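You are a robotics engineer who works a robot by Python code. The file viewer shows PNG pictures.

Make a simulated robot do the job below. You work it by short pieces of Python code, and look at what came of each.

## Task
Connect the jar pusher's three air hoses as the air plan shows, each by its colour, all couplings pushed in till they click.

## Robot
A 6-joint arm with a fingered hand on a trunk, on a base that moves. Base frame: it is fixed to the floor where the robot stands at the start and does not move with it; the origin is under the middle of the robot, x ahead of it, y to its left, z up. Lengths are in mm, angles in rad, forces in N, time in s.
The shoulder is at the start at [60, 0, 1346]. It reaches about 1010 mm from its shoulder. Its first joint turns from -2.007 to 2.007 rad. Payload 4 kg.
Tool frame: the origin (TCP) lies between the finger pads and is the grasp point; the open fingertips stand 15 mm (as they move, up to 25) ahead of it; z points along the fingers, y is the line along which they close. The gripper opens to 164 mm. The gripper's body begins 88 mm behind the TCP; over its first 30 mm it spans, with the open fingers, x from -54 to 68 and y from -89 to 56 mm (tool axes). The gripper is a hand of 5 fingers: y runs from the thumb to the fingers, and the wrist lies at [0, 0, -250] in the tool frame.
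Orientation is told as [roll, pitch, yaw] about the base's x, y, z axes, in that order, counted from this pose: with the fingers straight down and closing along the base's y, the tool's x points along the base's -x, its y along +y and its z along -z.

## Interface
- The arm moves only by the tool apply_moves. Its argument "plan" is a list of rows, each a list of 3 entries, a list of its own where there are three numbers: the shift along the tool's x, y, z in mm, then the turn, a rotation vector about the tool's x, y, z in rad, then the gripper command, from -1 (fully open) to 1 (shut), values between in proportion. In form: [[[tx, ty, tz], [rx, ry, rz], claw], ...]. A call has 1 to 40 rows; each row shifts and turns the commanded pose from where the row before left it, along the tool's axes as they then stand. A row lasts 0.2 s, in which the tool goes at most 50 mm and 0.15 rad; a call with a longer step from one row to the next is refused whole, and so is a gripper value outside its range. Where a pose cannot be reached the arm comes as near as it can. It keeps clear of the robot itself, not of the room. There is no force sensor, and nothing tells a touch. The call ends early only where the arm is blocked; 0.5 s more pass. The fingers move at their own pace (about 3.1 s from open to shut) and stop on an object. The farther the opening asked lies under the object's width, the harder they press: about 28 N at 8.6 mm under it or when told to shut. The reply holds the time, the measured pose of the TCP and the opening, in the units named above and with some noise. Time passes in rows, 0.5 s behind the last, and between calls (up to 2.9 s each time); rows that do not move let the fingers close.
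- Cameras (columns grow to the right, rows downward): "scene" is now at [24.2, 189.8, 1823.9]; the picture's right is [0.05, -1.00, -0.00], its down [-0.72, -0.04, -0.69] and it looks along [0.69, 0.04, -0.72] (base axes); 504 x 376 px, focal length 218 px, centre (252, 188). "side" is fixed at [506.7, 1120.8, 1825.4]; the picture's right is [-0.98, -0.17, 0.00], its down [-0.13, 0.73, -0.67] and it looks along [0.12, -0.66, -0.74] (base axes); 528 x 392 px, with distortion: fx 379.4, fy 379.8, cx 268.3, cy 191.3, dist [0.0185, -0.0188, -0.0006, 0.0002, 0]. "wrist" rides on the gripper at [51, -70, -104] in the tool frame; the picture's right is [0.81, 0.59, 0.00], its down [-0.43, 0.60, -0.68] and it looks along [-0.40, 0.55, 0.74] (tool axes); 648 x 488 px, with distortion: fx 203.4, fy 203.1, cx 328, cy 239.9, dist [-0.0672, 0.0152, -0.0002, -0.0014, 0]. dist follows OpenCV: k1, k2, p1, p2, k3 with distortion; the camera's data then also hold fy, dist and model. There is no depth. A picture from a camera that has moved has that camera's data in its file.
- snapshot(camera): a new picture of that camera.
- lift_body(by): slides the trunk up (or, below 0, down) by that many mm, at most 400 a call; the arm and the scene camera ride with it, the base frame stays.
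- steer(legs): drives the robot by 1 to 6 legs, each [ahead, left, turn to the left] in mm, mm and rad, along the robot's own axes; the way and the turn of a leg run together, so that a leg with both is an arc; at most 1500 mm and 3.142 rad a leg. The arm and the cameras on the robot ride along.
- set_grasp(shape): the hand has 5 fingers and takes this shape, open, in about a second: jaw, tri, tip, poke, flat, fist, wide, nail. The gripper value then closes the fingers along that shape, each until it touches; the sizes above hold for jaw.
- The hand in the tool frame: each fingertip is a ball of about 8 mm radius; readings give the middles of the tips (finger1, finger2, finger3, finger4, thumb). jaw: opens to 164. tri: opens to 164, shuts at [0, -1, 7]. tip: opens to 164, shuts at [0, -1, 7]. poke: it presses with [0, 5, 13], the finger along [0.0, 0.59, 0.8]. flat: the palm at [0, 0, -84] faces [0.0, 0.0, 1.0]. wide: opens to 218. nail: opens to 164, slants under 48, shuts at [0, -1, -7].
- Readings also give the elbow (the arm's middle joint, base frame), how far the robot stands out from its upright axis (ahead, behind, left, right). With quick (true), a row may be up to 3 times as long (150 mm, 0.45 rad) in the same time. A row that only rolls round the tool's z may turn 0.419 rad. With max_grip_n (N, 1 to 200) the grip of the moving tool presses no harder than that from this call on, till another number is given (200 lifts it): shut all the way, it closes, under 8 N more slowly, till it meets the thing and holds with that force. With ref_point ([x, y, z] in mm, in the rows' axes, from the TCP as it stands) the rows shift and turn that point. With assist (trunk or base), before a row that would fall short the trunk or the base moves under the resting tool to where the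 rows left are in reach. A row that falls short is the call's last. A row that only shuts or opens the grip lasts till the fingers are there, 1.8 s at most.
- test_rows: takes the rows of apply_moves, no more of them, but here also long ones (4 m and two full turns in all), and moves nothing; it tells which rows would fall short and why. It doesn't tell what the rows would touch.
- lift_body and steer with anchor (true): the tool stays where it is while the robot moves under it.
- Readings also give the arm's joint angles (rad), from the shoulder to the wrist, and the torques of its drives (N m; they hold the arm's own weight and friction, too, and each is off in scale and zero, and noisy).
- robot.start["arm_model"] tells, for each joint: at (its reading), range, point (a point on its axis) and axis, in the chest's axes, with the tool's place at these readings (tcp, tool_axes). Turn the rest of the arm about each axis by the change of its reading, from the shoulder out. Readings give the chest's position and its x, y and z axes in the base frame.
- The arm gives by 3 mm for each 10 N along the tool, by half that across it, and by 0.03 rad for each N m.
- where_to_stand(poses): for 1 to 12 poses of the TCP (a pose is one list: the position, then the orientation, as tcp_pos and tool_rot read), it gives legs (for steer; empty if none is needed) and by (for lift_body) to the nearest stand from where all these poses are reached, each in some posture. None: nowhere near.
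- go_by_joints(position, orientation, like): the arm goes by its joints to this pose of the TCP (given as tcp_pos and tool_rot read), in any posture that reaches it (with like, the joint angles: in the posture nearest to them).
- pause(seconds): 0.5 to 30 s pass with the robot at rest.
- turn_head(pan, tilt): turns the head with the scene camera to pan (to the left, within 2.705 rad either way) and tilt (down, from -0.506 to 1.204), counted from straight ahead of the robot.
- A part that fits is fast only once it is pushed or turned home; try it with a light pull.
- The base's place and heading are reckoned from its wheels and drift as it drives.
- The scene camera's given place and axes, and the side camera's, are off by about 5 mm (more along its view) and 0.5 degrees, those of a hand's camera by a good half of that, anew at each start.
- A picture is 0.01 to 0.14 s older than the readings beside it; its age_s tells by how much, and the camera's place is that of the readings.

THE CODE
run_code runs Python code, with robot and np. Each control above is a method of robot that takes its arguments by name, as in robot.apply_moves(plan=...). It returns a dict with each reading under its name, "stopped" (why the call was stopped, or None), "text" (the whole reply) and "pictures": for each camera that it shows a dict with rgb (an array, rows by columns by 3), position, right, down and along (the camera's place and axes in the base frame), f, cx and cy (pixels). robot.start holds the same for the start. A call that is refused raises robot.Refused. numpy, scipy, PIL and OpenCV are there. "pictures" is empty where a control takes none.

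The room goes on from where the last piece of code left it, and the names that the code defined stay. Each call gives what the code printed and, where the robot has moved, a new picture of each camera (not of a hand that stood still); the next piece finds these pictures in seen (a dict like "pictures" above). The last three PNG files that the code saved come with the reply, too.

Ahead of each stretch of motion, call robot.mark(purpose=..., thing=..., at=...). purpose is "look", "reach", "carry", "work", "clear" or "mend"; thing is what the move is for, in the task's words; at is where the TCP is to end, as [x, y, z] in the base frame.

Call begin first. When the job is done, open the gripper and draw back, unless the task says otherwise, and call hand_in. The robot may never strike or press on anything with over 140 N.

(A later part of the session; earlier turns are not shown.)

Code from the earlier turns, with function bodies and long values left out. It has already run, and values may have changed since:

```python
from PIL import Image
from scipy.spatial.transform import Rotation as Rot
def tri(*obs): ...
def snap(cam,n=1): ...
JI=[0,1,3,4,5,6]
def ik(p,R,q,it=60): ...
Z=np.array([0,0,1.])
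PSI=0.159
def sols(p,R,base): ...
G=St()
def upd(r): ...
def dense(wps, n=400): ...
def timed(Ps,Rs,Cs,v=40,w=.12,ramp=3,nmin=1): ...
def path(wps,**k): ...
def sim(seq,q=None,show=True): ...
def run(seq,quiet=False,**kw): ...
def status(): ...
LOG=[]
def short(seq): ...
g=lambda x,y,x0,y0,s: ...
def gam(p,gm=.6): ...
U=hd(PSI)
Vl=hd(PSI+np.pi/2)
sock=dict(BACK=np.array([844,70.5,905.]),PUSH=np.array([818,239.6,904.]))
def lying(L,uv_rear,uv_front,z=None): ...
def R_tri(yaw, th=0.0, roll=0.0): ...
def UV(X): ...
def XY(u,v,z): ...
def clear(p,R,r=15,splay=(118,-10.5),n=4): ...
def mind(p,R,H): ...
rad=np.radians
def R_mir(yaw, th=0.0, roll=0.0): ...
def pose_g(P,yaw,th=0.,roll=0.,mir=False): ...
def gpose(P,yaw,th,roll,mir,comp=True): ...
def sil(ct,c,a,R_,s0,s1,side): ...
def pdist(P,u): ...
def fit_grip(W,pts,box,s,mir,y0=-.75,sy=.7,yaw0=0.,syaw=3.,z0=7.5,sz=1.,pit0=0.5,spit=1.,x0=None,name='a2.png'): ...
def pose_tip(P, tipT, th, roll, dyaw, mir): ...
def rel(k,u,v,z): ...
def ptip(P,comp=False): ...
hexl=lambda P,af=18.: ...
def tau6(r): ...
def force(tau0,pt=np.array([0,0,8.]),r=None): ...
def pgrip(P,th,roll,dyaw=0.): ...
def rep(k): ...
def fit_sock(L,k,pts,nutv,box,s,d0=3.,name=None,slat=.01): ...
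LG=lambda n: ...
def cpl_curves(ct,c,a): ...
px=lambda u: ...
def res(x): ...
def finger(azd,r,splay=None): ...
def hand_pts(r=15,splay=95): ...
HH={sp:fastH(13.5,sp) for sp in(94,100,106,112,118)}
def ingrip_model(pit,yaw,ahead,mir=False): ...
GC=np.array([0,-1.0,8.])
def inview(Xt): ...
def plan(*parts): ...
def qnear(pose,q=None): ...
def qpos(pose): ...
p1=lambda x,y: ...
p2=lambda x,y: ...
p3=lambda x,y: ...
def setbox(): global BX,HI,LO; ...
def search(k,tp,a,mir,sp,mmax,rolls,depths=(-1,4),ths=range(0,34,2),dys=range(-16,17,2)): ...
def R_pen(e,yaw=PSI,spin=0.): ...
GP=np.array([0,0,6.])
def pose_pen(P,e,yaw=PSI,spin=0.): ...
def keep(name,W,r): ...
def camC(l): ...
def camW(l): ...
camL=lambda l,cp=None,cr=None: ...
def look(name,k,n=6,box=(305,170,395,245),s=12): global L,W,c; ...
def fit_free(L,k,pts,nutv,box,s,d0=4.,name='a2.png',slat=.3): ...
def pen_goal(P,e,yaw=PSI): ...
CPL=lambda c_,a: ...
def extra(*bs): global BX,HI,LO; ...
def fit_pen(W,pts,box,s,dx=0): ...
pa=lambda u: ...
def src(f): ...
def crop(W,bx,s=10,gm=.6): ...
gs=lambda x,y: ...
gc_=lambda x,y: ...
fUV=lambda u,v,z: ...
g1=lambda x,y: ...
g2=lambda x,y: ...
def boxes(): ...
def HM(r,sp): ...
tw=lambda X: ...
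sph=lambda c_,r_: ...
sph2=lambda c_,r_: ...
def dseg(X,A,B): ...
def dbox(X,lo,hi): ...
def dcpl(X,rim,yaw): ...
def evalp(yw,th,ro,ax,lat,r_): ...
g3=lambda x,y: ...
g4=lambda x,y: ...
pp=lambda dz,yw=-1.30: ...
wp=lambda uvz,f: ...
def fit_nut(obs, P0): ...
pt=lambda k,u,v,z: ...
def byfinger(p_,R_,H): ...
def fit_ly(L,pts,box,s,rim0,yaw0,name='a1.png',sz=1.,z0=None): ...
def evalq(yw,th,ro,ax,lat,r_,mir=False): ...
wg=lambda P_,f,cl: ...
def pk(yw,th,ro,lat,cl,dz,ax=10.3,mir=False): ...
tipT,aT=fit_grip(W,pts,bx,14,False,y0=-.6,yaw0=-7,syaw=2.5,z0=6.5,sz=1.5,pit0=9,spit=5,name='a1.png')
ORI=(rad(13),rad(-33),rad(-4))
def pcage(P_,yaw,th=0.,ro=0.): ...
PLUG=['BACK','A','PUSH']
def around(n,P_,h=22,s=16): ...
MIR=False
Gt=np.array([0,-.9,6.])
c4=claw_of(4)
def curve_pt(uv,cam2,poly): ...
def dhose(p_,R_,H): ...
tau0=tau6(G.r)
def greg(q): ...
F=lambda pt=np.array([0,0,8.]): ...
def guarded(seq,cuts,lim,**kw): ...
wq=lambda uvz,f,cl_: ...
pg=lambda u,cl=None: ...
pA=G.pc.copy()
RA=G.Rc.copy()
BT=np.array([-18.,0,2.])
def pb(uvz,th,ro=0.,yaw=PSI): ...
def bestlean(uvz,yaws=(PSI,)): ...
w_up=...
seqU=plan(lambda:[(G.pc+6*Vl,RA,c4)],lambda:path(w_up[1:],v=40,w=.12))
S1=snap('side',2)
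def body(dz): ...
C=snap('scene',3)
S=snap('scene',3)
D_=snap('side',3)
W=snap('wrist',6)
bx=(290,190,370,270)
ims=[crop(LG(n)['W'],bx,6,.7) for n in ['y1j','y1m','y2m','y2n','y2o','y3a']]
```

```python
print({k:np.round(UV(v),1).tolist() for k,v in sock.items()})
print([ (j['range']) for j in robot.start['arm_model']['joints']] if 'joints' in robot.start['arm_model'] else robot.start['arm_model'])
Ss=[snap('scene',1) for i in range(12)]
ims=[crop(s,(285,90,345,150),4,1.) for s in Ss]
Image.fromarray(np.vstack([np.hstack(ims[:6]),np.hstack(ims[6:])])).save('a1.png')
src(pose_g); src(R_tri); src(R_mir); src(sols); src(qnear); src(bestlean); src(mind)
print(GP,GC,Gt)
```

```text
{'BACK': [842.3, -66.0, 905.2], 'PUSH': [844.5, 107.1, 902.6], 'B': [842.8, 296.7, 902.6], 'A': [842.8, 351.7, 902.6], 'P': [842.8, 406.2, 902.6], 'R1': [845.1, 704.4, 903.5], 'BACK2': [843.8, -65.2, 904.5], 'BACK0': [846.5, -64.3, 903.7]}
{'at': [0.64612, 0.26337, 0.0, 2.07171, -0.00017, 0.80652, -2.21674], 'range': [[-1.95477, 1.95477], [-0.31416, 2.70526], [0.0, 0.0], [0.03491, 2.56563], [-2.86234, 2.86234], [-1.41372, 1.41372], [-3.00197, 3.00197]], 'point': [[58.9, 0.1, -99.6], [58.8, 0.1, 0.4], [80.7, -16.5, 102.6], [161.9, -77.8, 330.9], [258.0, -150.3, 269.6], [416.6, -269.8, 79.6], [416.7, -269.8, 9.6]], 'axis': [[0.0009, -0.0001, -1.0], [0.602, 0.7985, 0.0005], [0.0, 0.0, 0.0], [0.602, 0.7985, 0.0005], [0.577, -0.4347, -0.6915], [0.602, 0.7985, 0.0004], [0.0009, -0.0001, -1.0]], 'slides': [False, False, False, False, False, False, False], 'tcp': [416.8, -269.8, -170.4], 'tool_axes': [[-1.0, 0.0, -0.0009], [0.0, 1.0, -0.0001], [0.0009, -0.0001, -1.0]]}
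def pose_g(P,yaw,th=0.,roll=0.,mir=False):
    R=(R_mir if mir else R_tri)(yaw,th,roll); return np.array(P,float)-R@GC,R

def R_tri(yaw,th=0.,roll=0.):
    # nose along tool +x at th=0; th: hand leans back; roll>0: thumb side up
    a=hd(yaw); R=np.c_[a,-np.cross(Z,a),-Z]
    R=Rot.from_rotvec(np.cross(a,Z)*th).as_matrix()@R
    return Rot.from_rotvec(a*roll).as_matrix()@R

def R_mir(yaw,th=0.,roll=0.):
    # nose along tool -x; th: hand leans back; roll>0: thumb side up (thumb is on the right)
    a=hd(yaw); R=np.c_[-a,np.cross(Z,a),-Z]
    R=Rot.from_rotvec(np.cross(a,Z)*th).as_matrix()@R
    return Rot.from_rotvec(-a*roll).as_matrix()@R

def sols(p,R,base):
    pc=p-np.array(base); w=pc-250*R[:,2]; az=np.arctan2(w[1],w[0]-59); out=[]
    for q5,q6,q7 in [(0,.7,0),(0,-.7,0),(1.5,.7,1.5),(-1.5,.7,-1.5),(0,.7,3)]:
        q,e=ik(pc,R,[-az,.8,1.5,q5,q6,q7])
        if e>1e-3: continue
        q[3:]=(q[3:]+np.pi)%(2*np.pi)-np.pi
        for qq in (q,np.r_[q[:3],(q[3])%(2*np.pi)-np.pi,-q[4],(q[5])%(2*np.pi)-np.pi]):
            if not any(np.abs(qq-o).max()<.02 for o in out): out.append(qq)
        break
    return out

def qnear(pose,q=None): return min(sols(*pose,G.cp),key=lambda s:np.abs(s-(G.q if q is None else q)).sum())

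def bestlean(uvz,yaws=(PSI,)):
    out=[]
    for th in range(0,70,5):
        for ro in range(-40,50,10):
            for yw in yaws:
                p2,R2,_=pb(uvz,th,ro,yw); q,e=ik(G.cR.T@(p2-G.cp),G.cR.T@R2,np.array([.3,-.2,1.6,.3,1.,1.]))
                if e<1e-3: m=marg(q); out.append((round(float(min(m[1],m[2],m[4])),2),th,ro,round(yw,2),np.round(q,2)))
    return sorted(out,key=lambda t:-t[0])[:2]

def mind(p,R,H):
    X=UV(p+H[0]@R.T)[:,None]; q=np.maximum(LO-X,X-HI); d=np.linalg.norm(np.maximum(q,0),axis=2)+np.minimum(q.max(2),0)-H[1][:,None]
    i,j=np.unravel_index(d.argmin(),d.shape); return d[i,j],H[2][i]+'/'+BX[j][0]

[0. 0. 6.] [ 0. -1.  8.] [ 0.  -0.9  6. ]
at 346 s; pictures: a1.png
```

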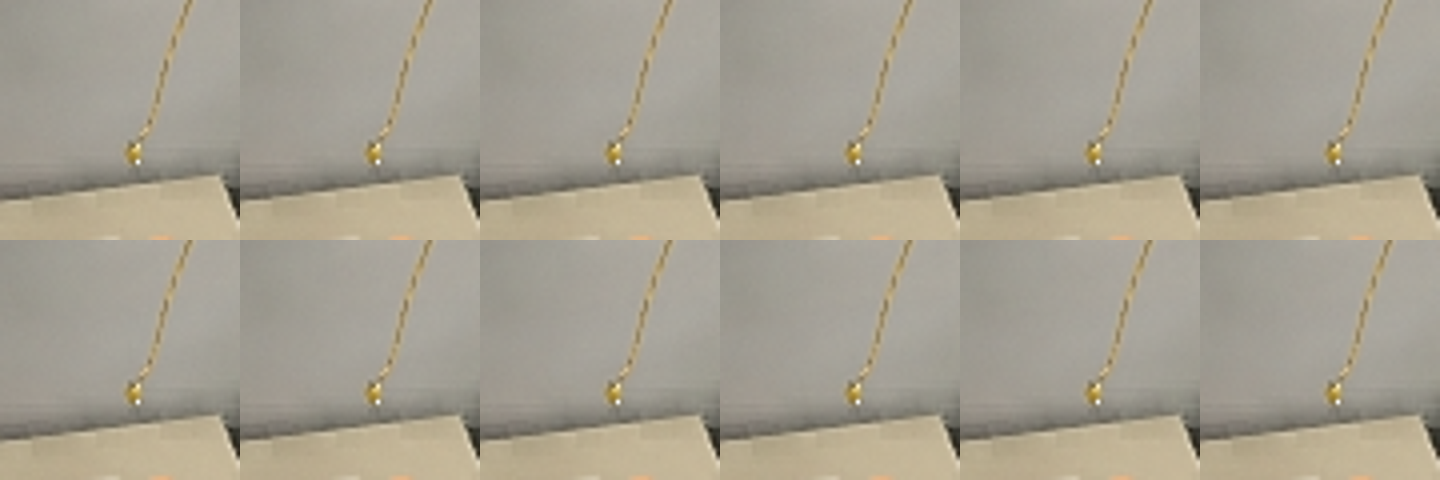

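```python
for w in [(850,30,1478),(750,180,1460),(700,350,1420),(680,485,1360),(700,290,1220)]:
    print(w,bestlean(w))
    for th,ro in [(0,0),(10,-10),(13,-20),(13,-33),(13,10),(25,0),(25,-20),(25,20)]:
        p2,R2,_=pb(w,th,ro); q,e=ik(G.cR.T@(p2-G.cp),G.cR.T@R2,G.q); print('   ',th,ro,np.round(q,2),round(e,3))
```

```text
(850, 30, 1478) [(0.26, 25, 10, 0.16, array([ 0.14, -0.05,  1.68,  0.31,  1.15,  1.24])), (0.25, 20, -20, 0.16, array([-0.16, -0.05,  1.68, -0.36,  1.16,  1.59]))]
    0 0 [0.   0.24 1.29 0.   1.61 1.41] 0.0
    10 -10 [-0.08  0.09  1.49 -0.16  1.38  1.49] 0.0
    13 -20 [-0.16  0.04  1.57 -0.35  1.31  1.59] 0.0
    13 -33 [-0.27  0.05  1.63 -0.61  1.32  1.73] 0.0
    13 10 [0.11 0.09 1.48 0.23 1.39 1.3 ] 0.0
    25 0 [ 0.04 -0.08  1.7   0.1   1.1   1.34] 0.0
    25 -20 [-0.15 -0.11  1.76 -0.36  1.05  1.59] 0.0
    25 20 [ 0.22 -0.02  1.67  0.49  1.22  1.16] 0.0
(750, 180, 1460) [(0.09, 10, 10, 0.16, array([-0.22, -0.2 ,  1.84,  0.17,  1.33,  1.62])), (0.09, 15, -10, 0.16, array([-0.46, -0.22,  1.86, -0.25,  1.31,  1.89]))]
    0 0 [-0.32 -0.07  1.69  0.    1.52  1.73] 0.0
    10 -10 [-0.45 -0.16  1.8  -0.22  1.39  1.87] 0.0
    13 -20 [-0.56 -0.16  1.82 -0.41  1.41  1.98] 0.0
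    13 -33 [-0.67 -0.09  1.82 -0.61  1.51  2.09] 0.0
    13 10 [-0.22 -0.24  1.87  0.16  1.27  1.62] 0.0
    25 0 [-0.37 -0.37  2.   -0.1   1.08  1.81] 0.0
    25 -20 [-0.61 -0.3   1.98 -0.51  1.22  2.06] 0.0
    25 20 [-0.11 -0.39  2.05  0.39  1.06  1.48] 0.0
(700, 350, 1420) [(0.16, 5, 10, 0.16, array([-0.67, -0.14,  1.87,  0.11,  1.25,  2.06])), (0.15, 0, 20, 0.16, array([-0.55, -0.14,  1.89,  0.34,  1.26,  1.88]))]
    0 0 [-0.73 -0.03  1.74  0.    1.42  2.14] 0.0
    10 -10 [-0.88 -0.05  1.78 -0.25  1.4   2.31] 0.0
    13 -20 [-0.97  0.01  1.75 -0.41  1.48  2.39] 0.0
    13 -33 [-1.04  0.12  1.68 -0.54  1.64  2.43] 0.0
    13 10 [-0.72 -0.23  1.96  0.03  1.13  2.14] 0.0
    25 0 [-0.9  -0.27  2.02 -0.33  1.08  2.42] 0.0
    25 -20 [-1.05 -0.09  1.89 -0.57  1.35  2.51] 0.0
    25 20 [-0.7  -0.41  2.16  0.06  0.83  2.16] 0.0
(680, 485, 1360) [(0.35, 0, 20, 0.16, array([-0.85,  0.04,  1.86,  0.31,  1.04,  2.13])), (0.34, 10, 10, 0.16, array([-0.99,  0.03,  1.85, -0.01,  1.02,  2.42]))]
    0 0 [-0.98  0.19  1.64  0.    1.31  2.39] 0.0
    10 -10 [-1.1   0.21  1.62 -0.25  1.35  2.56] 0.0
    13 -20 [-1.17  0.3   1.55 -0.38  1.48  2.61] 0.0
    13 -33 [-1.21  0.44  1.41 -0.48  1.68  2.6 ] 0.0
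    13 10 [-1.01  0.    1.88 -0.07  0.98  2.47] 0.0
    25 0 [-1.16  0.02  1.88 -0.43  1.03  2.76] 0.0
    25 -20 [-1.25  0.22  1.68 -0.56  1.37  2.73] 0.0
    25 20 [-1.05 -0.15  2.1  -0.21  0.67  2.67] 0.0
(700, 290, 1220) [(0.41, 10, -20, 0.16, array([-0.84,  0.12,  2.15, -0.45,  1.01,  2.49])), (0.4, 0, -10, 0.16, array([-0.7 ,  0.13,  2.1 , -0.18,  1.01,  2.21]))]
    0 0 [-0.61  0.07  2.16  0.    0.91  2.02] 0.0
    10 -10 [-0.76  0.03  2.22 -0.32  0.87  2.36] 0.0
    13 -20 [-0.86  0.09  2.18 -0.5   0.98  2.54] 0.0
    13 -33 [-0.95  0.22  2.09 -0.62  1.17  2.64] 0.0
    13 10 [-0.57 -0.11  2.37  0.12  0.6   1.91] 0.0
    25 0 [-0.76 -0.16  2.45 -0.49  0.53  2.55] 0.0
    25 -20 [-0.94  0.01  2.32 -0.74  0.87  2.79] 0.0
    25 20 [-0.52 -0.24  2.57  0.49  0.31  1.58] 0.0
at 346 s; pictures: none, as the robot has not moved
```

```python
w1=[pb((850,30,1478),26,0),pb((770,190,1460),15,5),pb((705,350,1420),8,8),pb((690,480,1352),5,5)]
seq=path(w1,v=34,w=.1,ramp=6); sim(seq); print(short(seq))
robot.mark(purpose='mend',thing='yellow hose',at=seq[-1][0].tolist())
run(seq,max_grip_n=22)
S=snap('scene',1); S=snap('scene',2); D_=snap('side',2)
Image.fromarray(S['rgb']).resize((1512,1128),Image.BICUBIC).save('a1.png')
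Image.fromarray(D_['rgb']).resize((1584,1176),Image.BICUBIC).save('a2.png')
```

```text
rows 25 end q [-0.96  0.12  1.75 -0.    1.15  2.38] min margins [0.99 0.1  0.68 2.54 0.17 0.63] max step [0.08 0.05 0.03 0.05 0.08 0.08]
every row is in reach
t 351.7 p [ 623.6  588.6 1357.8] err [0.7 2.9 2.3] rot err mrad [ 0.9 -3.  -1.7] open 13.1
 tips [[88.7, -28.3, 5.4], [5.0, 11.1, 6.3], [-7.6, 10.3, 5.0], [-88.7, -29.1, 5.6], [-0.2, -12.9, 5.0]]
 q [-0.96, 0.119, 0.0, 1.742, -0.003, 1.154, 2.377] tau [0.76, -16.83, 0.97, -9.07, 0.09, -0.5, -0.18]
at 353 s; pictures: scene, wrist, side, a1.png, a2.png
```

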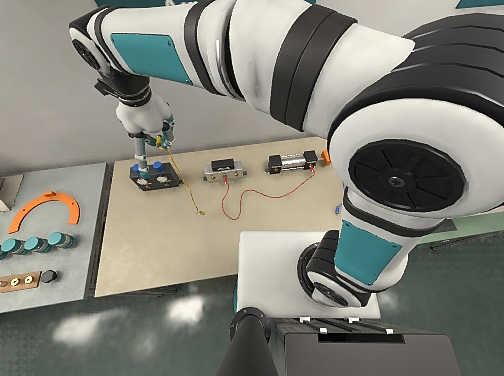

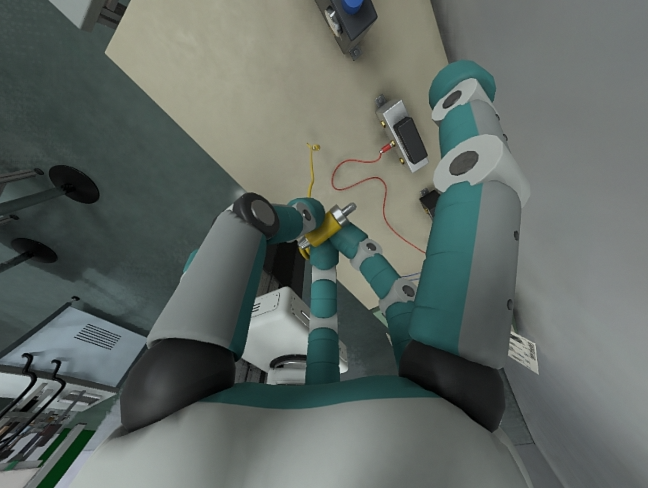

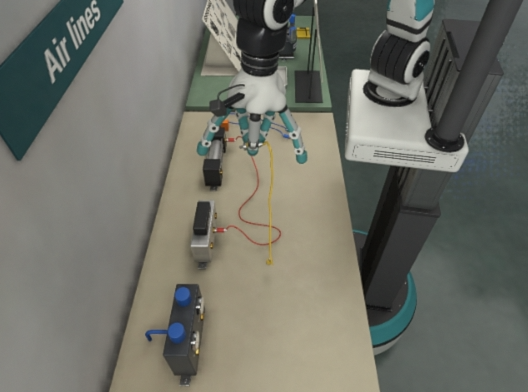

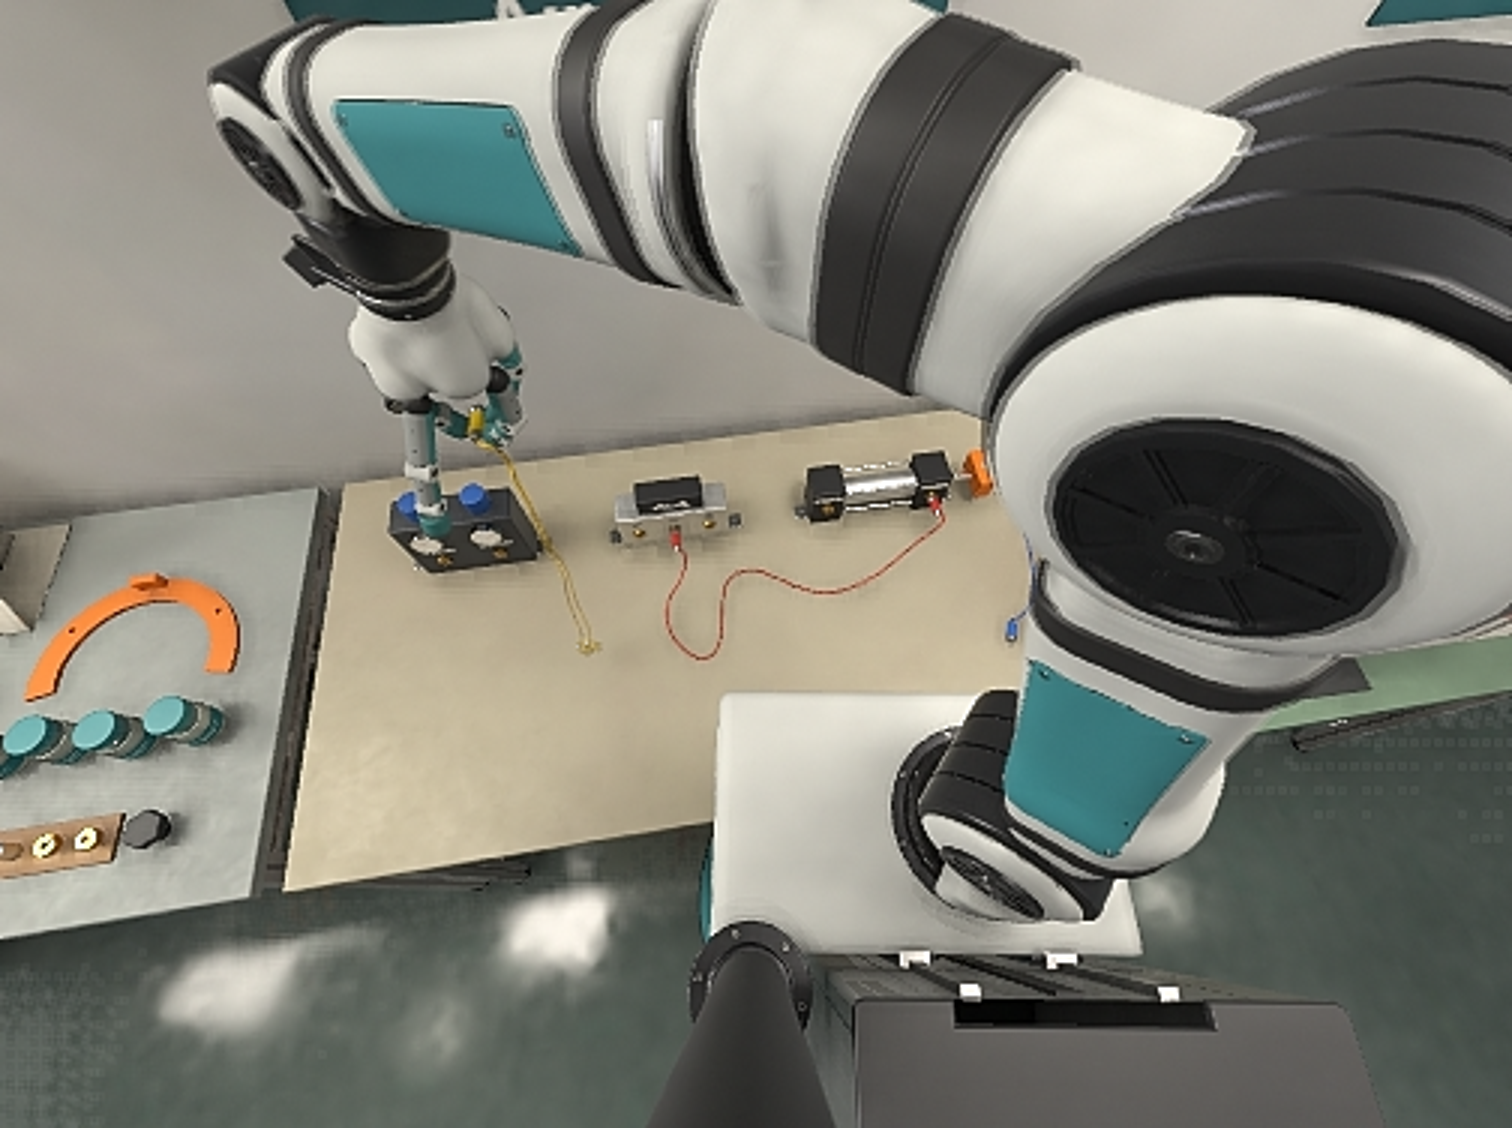

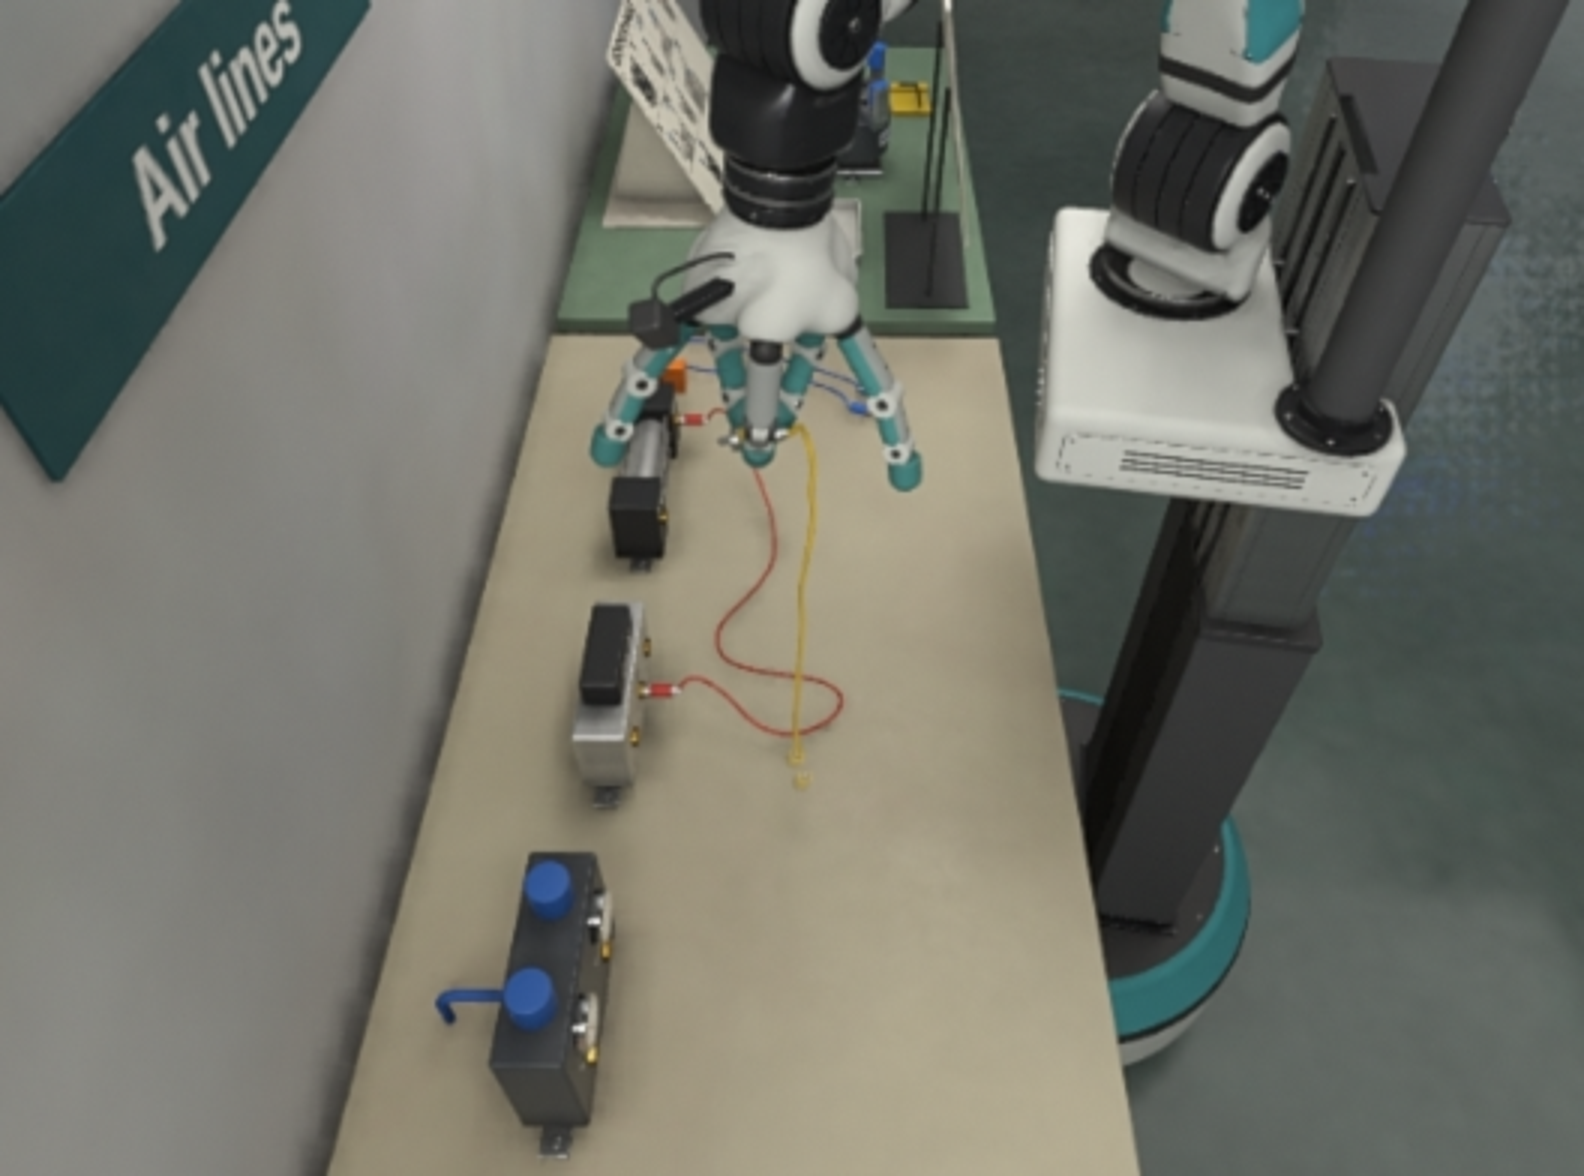

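```python
for i in range(12): S=snap('scene',1)
S=snap('scene',3); D_=snap('side',3); W=snap('wrist',3)
ims=[crop(S,(175,195,215,235),12,1.),crop(D_,(248,240,288,280),12,1.),crop(W,(292,128,332,168),12,1.)]
Image.fromarray(np.hstack(ims)).save('a1.png'); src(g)
```

```text
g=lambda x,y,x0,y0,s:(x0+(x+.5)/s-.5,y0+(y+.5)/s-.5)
at 363 s; pictures: a1.png
```

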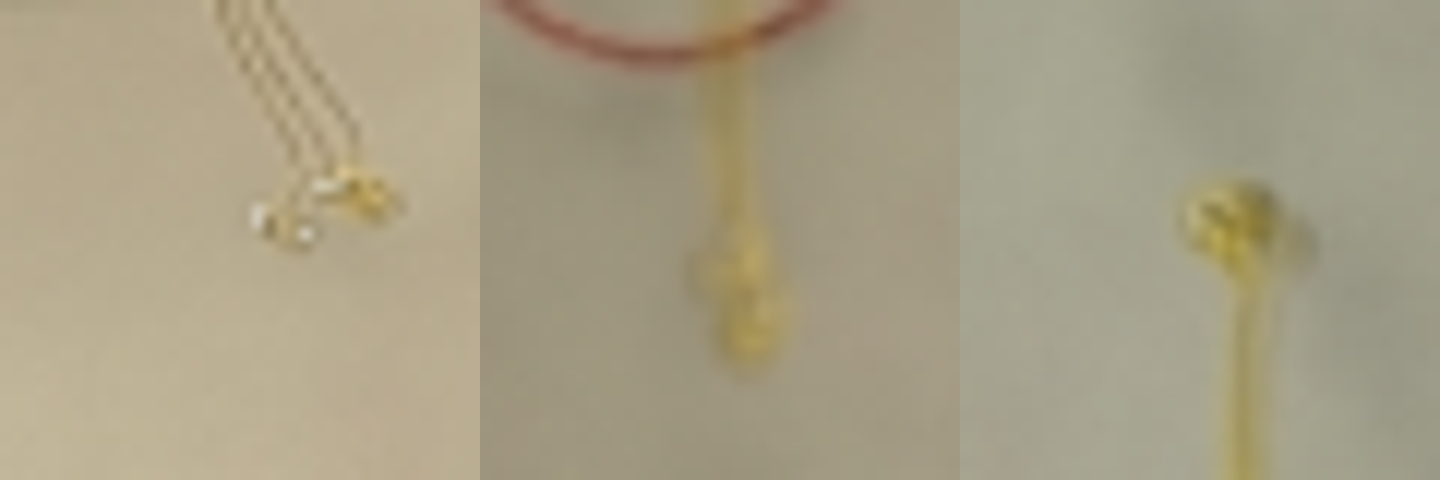

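```python
X,e=tri((S,g(330,210,175,195,12)),(D_,g(265,300,248,240,12)),(W,g(275,225,292,128,12))); print(UV(X),e)
X,e=tri((S,g(330,210,175,195,12)),(D_,g(265,300,248,240,12))); print(UV(X),e)
print(UV(G.pc+G.Rc@BT))
```

```text
[680.82 469.26 922.12] [8.66 3.8  7.7 ]
[685.85 466.29 914.81] [4.5 4.5]
[ 690.  480. 1352.]
at 363 s; pictures: none, as the robot has not moved
```

```python
print(HH.keys() if isinstance(HH,dict) else type(HH), PLUG)
PLUG=['BACK','A']; setbox()
print(UV(pA+RA@BT))
k0=list(HH.keys()); 
for du,dv,dz in [(-40,30,40),(-30,20,20),(-22,14,8),(-16,10,2),(-14,9,0),(-12,5,0),(-10.5,0,0),(-8,0,0),(0,0,0),(5,0,0)]:
    print(du,dv,dz,[ (k,)+tuple(np.round(m,1) if not isinstance(m,str) else m for m in mind(pA+du*U+dv*Vl+dz*Z,RA,HH[k])) for k in k0])
print(np.degrees(Rot.from_matrix(RA@R_tri(PSI,rad(13),rad(-33)).T).as_rotvec()))
```

```text
dict_keys([94, 100, 106, 112, 118]) ['BACK', 'A', 'PUSH']
[805.91 106.6  900.87]
-40 30 40 [(94, np.float64(28.5), 'f1/PUSHcap'), (100, np.float64(32.9), 'f1/PUSHcap'), (106, np.float64(37.4), 'f1/PUSHcap'), (112, np.float64(42.1), 'f1/PUSHcap'), (118, np.float64(44.6), 'f4/table')]
-30 20 20 [(94, np.float64(18.3), 'f1/PUSHcap'), (100, np.float64(21.0), 'f4/table'), (106, np.float64(22.1), 'f4/table'), (112, np.float64(23.1), 'f4/table'), (118, np.float64(24.6), 'f4/table')]
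-22 14 8 [(94, np.float64(8.0), 'f4/table'), (100, np.float64(9.0), 'f4/table'), (106, np.float64(10.1), 'f4/table'), (112, np.float64(11.1), 'f4/table'), (118, np.float64(12.6), 'f4/table')]
-16 10 2 [(94, np.float64(2.0), 'f4/table'), (100, np.float64(3.0), 'f4/table'), (106, np.float64(4.1), 'f4/table'), (112, np.float64(5.1), 'f4/table'), (118, np.float64(6.6), 'f4/table')]
-14 9 0 [(94, np.float64(-0.0), 'f4/table'), (100, np.float64(1.0), 'f4/table'), (106, np.float64(2.1), 'f4/table'), (112, np.float64(3.1), 'f4/table'), (118, np.float64(4.6), 'f4/table')]
-12 5 0 [(94, np.float64(-0.0), 'f4/table'), (100, np.float64(1.0), 'f4/table'), (106, np.float64(2.1), 'f4/table'), (112, np.float64(3.1), 'f4/table'), (118, np.float64(4.6), 'f4/table')]
-10.5 0 0 [(94, np.float64(-1.7), 'f1/PUSHcap'), (100, np.float64(1.0), 'f4/table'), (106, np.float64(2.1), 'f4/table'), (112, np.float64(3.1), 'f4/table'), (118, np.float64(4.6), 'f4/table')]
-8 0 0 [(94, np.float64(-1.1), 'f1/PUSHcap'), (100, np.float64(1.0), 'f4/table'), (106, np.float64(2.1), 'f4/table'), (112, np.float64(3.1), 'f4/table'), (118, np.float64(4.6), 'f4/table')]
0 0 0 [(94, np.float64(-0.0), 'f4/table'), (100, np.float64(1.0), 'f4/table'), (106, np.float64(2.1), 'f4/table'), (112, np.float64(3.1), 'f4/table'), (118, np.float64(3.6), 'f2/PUSHcap')]
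5 0 0 [(94, np.float64(-1.5), 'f2/PUSHcap'), (100, np.float64(-1.3), 'f2/PUSHcap'), (106, np.float64(-1.3), 'f2/PUSHcap'), (112, np.float64(-1.3), 'f2/PUSHcap'), (118, np.float64(-1.3), 'f2/PUSHcap')]
[ 2.51 -0.22 -1.92]
at 363 s; pictures: none, as the robot has not moved
```

```python
pe=fUV(748,160,1118)-RA@BT
w2=[pb((690,488,1322),5,3),pb((690,462,1292),5,0),pb((705,340,1215),8,-12),(pe,RA,c4)]
seq=path(w2,v=30,w=.1,ramp=4); sim(seq); print(short(seq))
print(mind(pe-150*Z,RA,HH[94]))
robot.mark(purpose='carry',thing='yellow hose, coupling for pusher port PUSH',at=(pA-12*U).tolist())
run(seq,max_grip_n=22)
S=snap('scene',1); S=snap('scene',2); D_=snap('side',2)
Image.fromarray(D_['rgb']).resize((1584,1176),Image.BICUBIC).save('a2.png')
```

```text
rows 19 end q [-0.61  0.34  2.25 -0.88  0.79  2.7 ] min margins [0.97 0.43 0.31 1.99 0.26 0.3 ] max step [0.04 0.03 0.06 0.08 0.03 0.04]
every row is in reach
(np.float64(59.15519480610993), 'f1/PUSHcap')
t 367.0 p [ 729.5  283.7 1126. ] err [-0.3  2.1  2.7] rot err mrad [ 0.8  4.1 -2.4] open 13.0
 tips [[88.7, -28.3, 5.4], [5.0, 11.1, 6.3], [-7.6, 10.3, 5.0], [-88.7, -29.1, 5.6], [-0.2, -12.9, 5.0]]
 q [-0.613, 0.333, 0.0, 2.25, -0.862, 0.799, 2.693] tau [0.47, -15.76, 0.67, -4.52, -0.46, 0.29, -0.14]
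at 367 s; pictures: scene, wrist, side, a2.png
```

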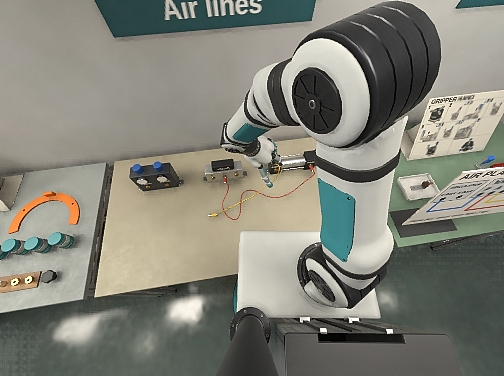

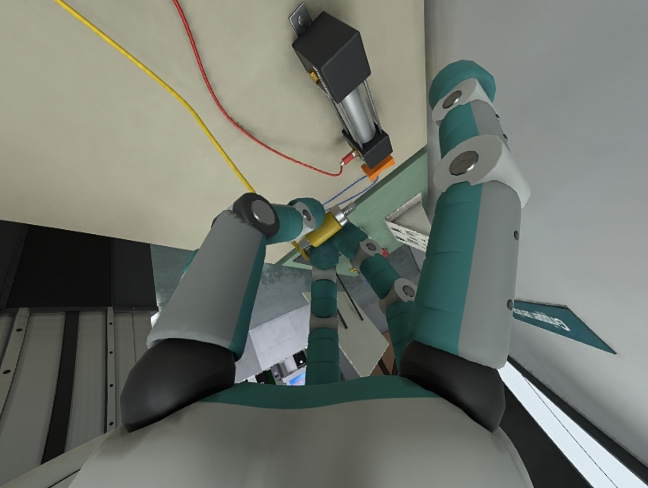

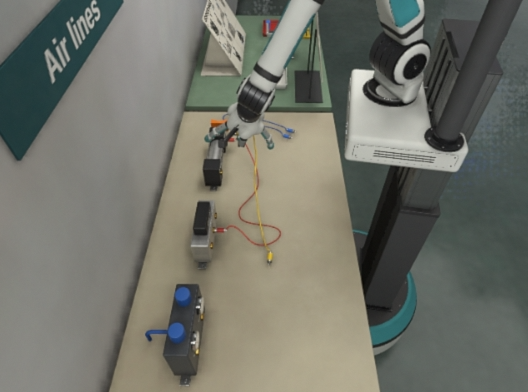

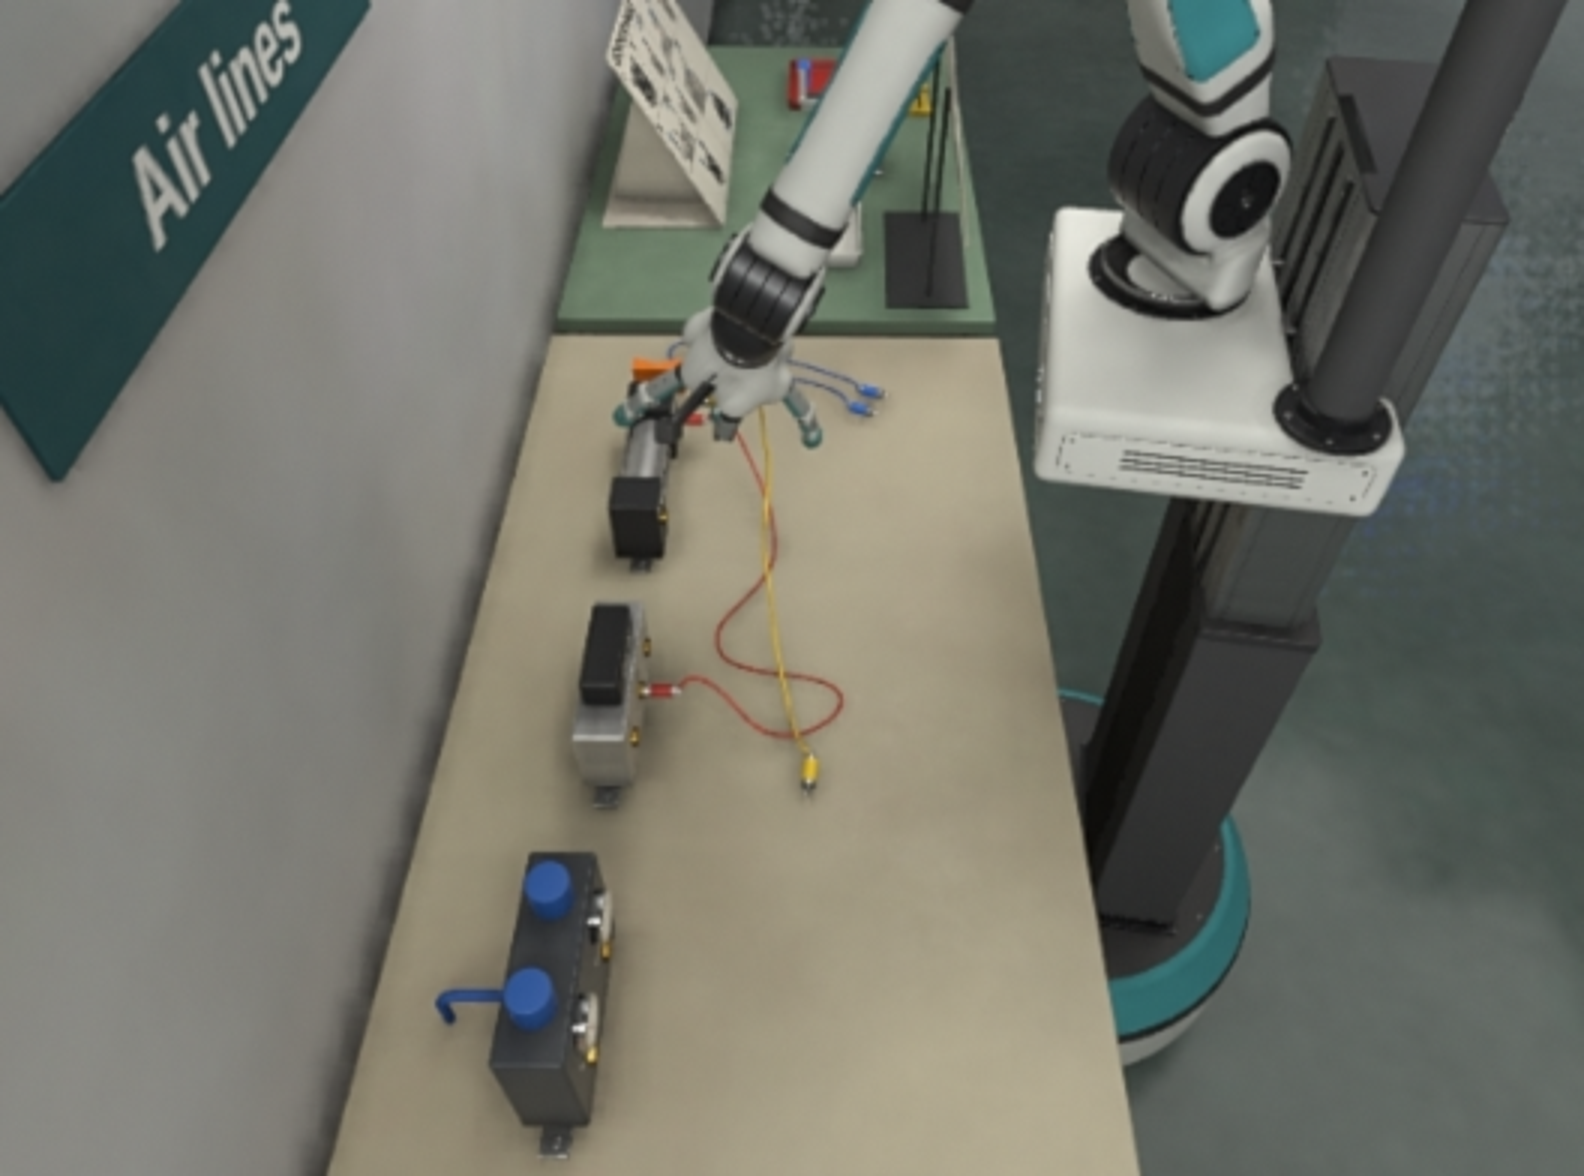

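```python
body(-150)
w3=[(pA-30*U+22*Vl+24*Z,RA,c4),(pA-17*U+10*Vl+4*Z,RA,c4),(pA-10.5*U+0*Vl,RA,c4)]
seq=path(w3,v=16,w=.1,ramp=3); sim(seq)
print(min(mind(p,R,HH[94])[0] for p,R,c in seq))
run(seq,max_grip_n=22)
W=snap('wrist',1); W=snap('wrist',6); keep('y3b',W,G.r)
bx=(315,170,395,250)
a,b=crop(LG('y2n')['W'],bx,9,.6),crop(W,bx,9,.6)
Image.fromarray(np.hstack([a,b])).save('a1.png'); print(F(),G.cp,LG('y2n')['cp'],G.p-LG('y2n')['p'])
```

```text
chest z 1190.9 stopped None err [0.65 2.63 3.27]
rows 10 end q [-0.45  0.57  2.15 -1.09  0.66  2.79] min margins [1.34 0.65 0.32 1.78 0.62 0.2 ] max step [0.02 0.04 0.02 0.03 0.02 0.02]
-1.7157244145719828
t 371.8 p [784.9 237.5 910.8] err [-0.1  1.1  4.6] rot err mrad [ 0.8  4.1 -2.4] open 13.0
 tips [[88.7, -28.3, 5.4], [5.0, 11.1, 6.3], [-5.6, 10.8, 5.4], [-88.7, -29.1, 5.6], [-0.2, -12.9, 5.0]]
 q [-0.45, 0.553, 0.0, 2.154, -1.07, 0.665, 2.779] tau [0.71, -18.88, 0.74, -4.55, -0.29, 0.35, -0.19]
[ 0.47 -0.34 -0.65] [ 270.7  168.3 1190.9] [ 271.3  170.  1191. ] [-0.6  0.3  2.5]
at 372 s; pictures: scene, wrist, side, a1.png
```

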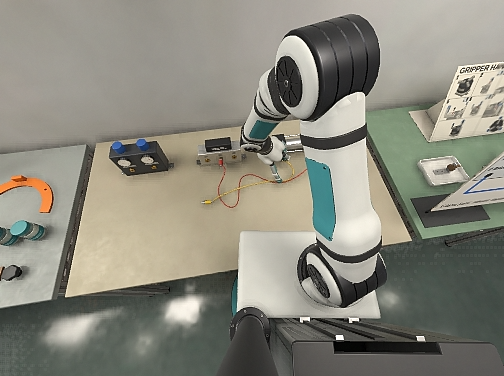

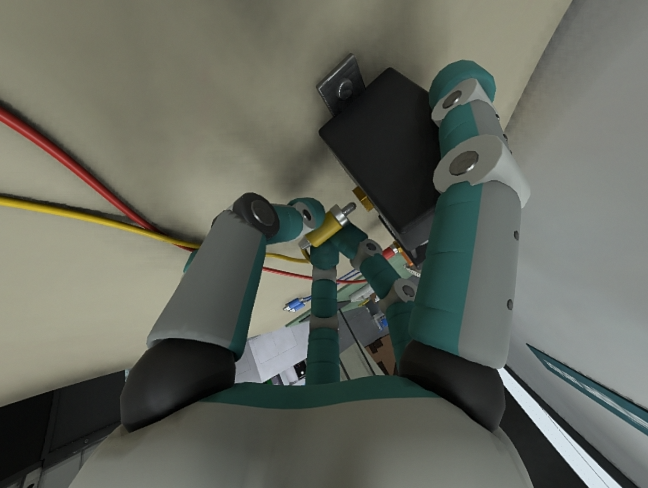

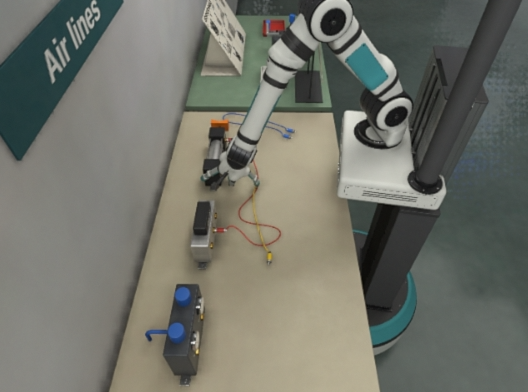

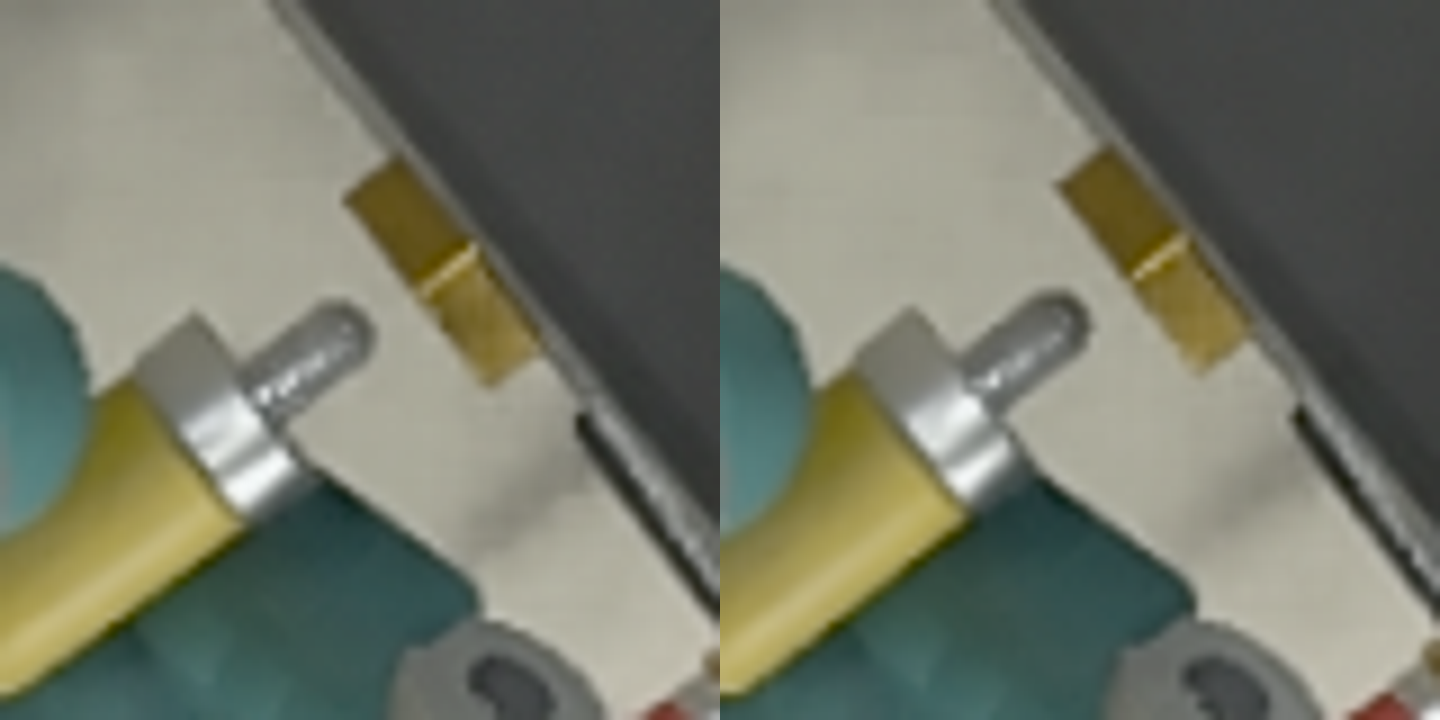

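```python
robot.mark(purpose='work',thing='yellow coupling into pusher port PUSH',at=(pA+12*U).tolist())
tau0=np.array(G.r['joint torques'])[JI] if 'JI' in globals() else tau0
oA=0.6*Z
run(path([(pA-3*U+oA,RA,c4)],v=2.5,ramp=1),max_grip_n=22)
W=snap('wrist',1); W=snap('wrist',6); keep('y3c',W,G.r)
a,b=crop(LG('y2m')['W'],bx,9,.6),crop(W,bx,9,.6)
Image.fromarray(np.hstack([a,b])).save('a1.png'); print(F(),force(tau0)[0])
```

```text
t 372.9 p [791.  239.3 910.1] err [-1.4  1.8  3.3] rot err mrad [ 0.6  5.1 -3.4] open 13.1
 tips [[88.7, -28.3, 5.4], [5.1, 10.7, 5.7], [-6.8, 10.0, 5.8], [-88.7, -29.1, 5.6], [-0.2, -12.9, 5.0]]
 q [-0.447, 0.564, 0.0, 2.133, -1.058, 0.67, 2.761] tau [-0.48, -19.94, 0.92, -6.45, -0.76, -0.25, -0.24]
[ 3.52  1.22 -0.32] [3.05 1.73 0.66]
at 373 s; pictures: scene, wrist, side, a1.png
```

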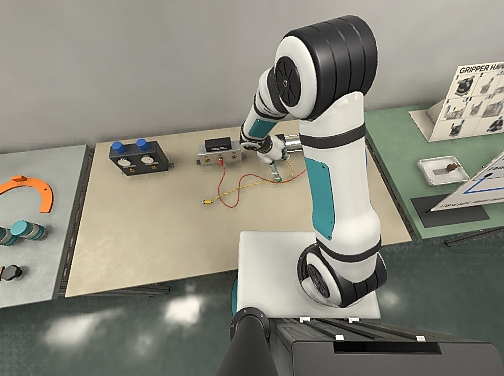

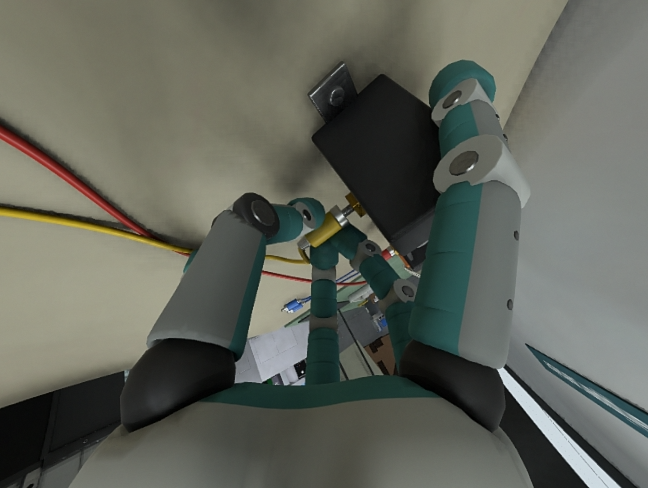

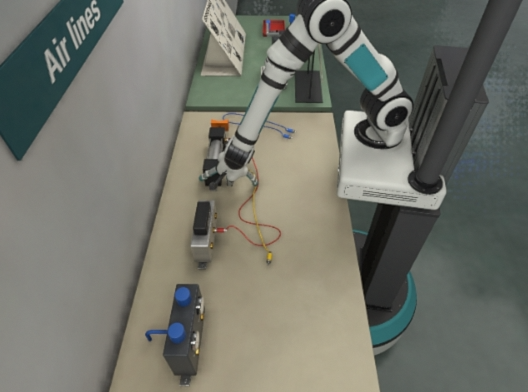

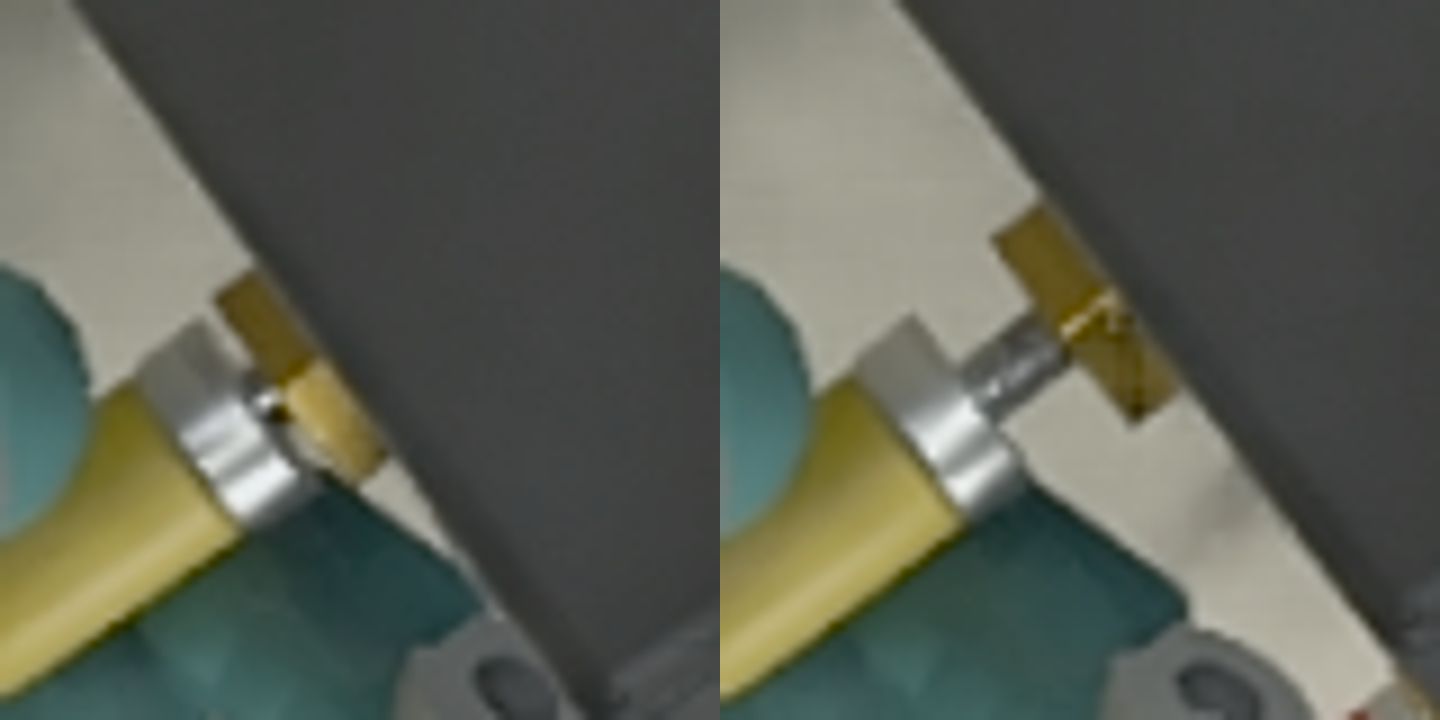

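```python
ims=[]
for d in (4,11):
    run(path([(pA+d*U+oA,RA,c4)],v=2.5,ramp=1),max_grip_n=22,quiet=True)
    W=snap('wrist',1); W=snap('wrist',5); keep('y3d%d'%d,W,G.r); f=F(); print(d,f,G.r['opening'],G.tips[[1,2,4]].tolist()); ims.append(crop(W,(295,180,375,260),9,.6))
    if np.linalg.norm(f[1:])>5 or f[0]>15 or G.r['opening']<11: print('halt'); break
Image.fromarray(np.hstack(ims)).save('a1.png')
```

```text
4 [12.49 -1.52  1.51] 12.8 [[3.7, 11.5, 4.4], [-8.8, 9.7, 5.4], [0.0, -12.7, 6.3]]
11 [18.85 -1.08  1.97] 12.8 [[2.8, 11.3, 5.1], [-9.9, 8.9, 6.0], [0.0, -12.7, 6.3]]
halt
at 376 s; pictures: scene, wrist, side, a1.png
```

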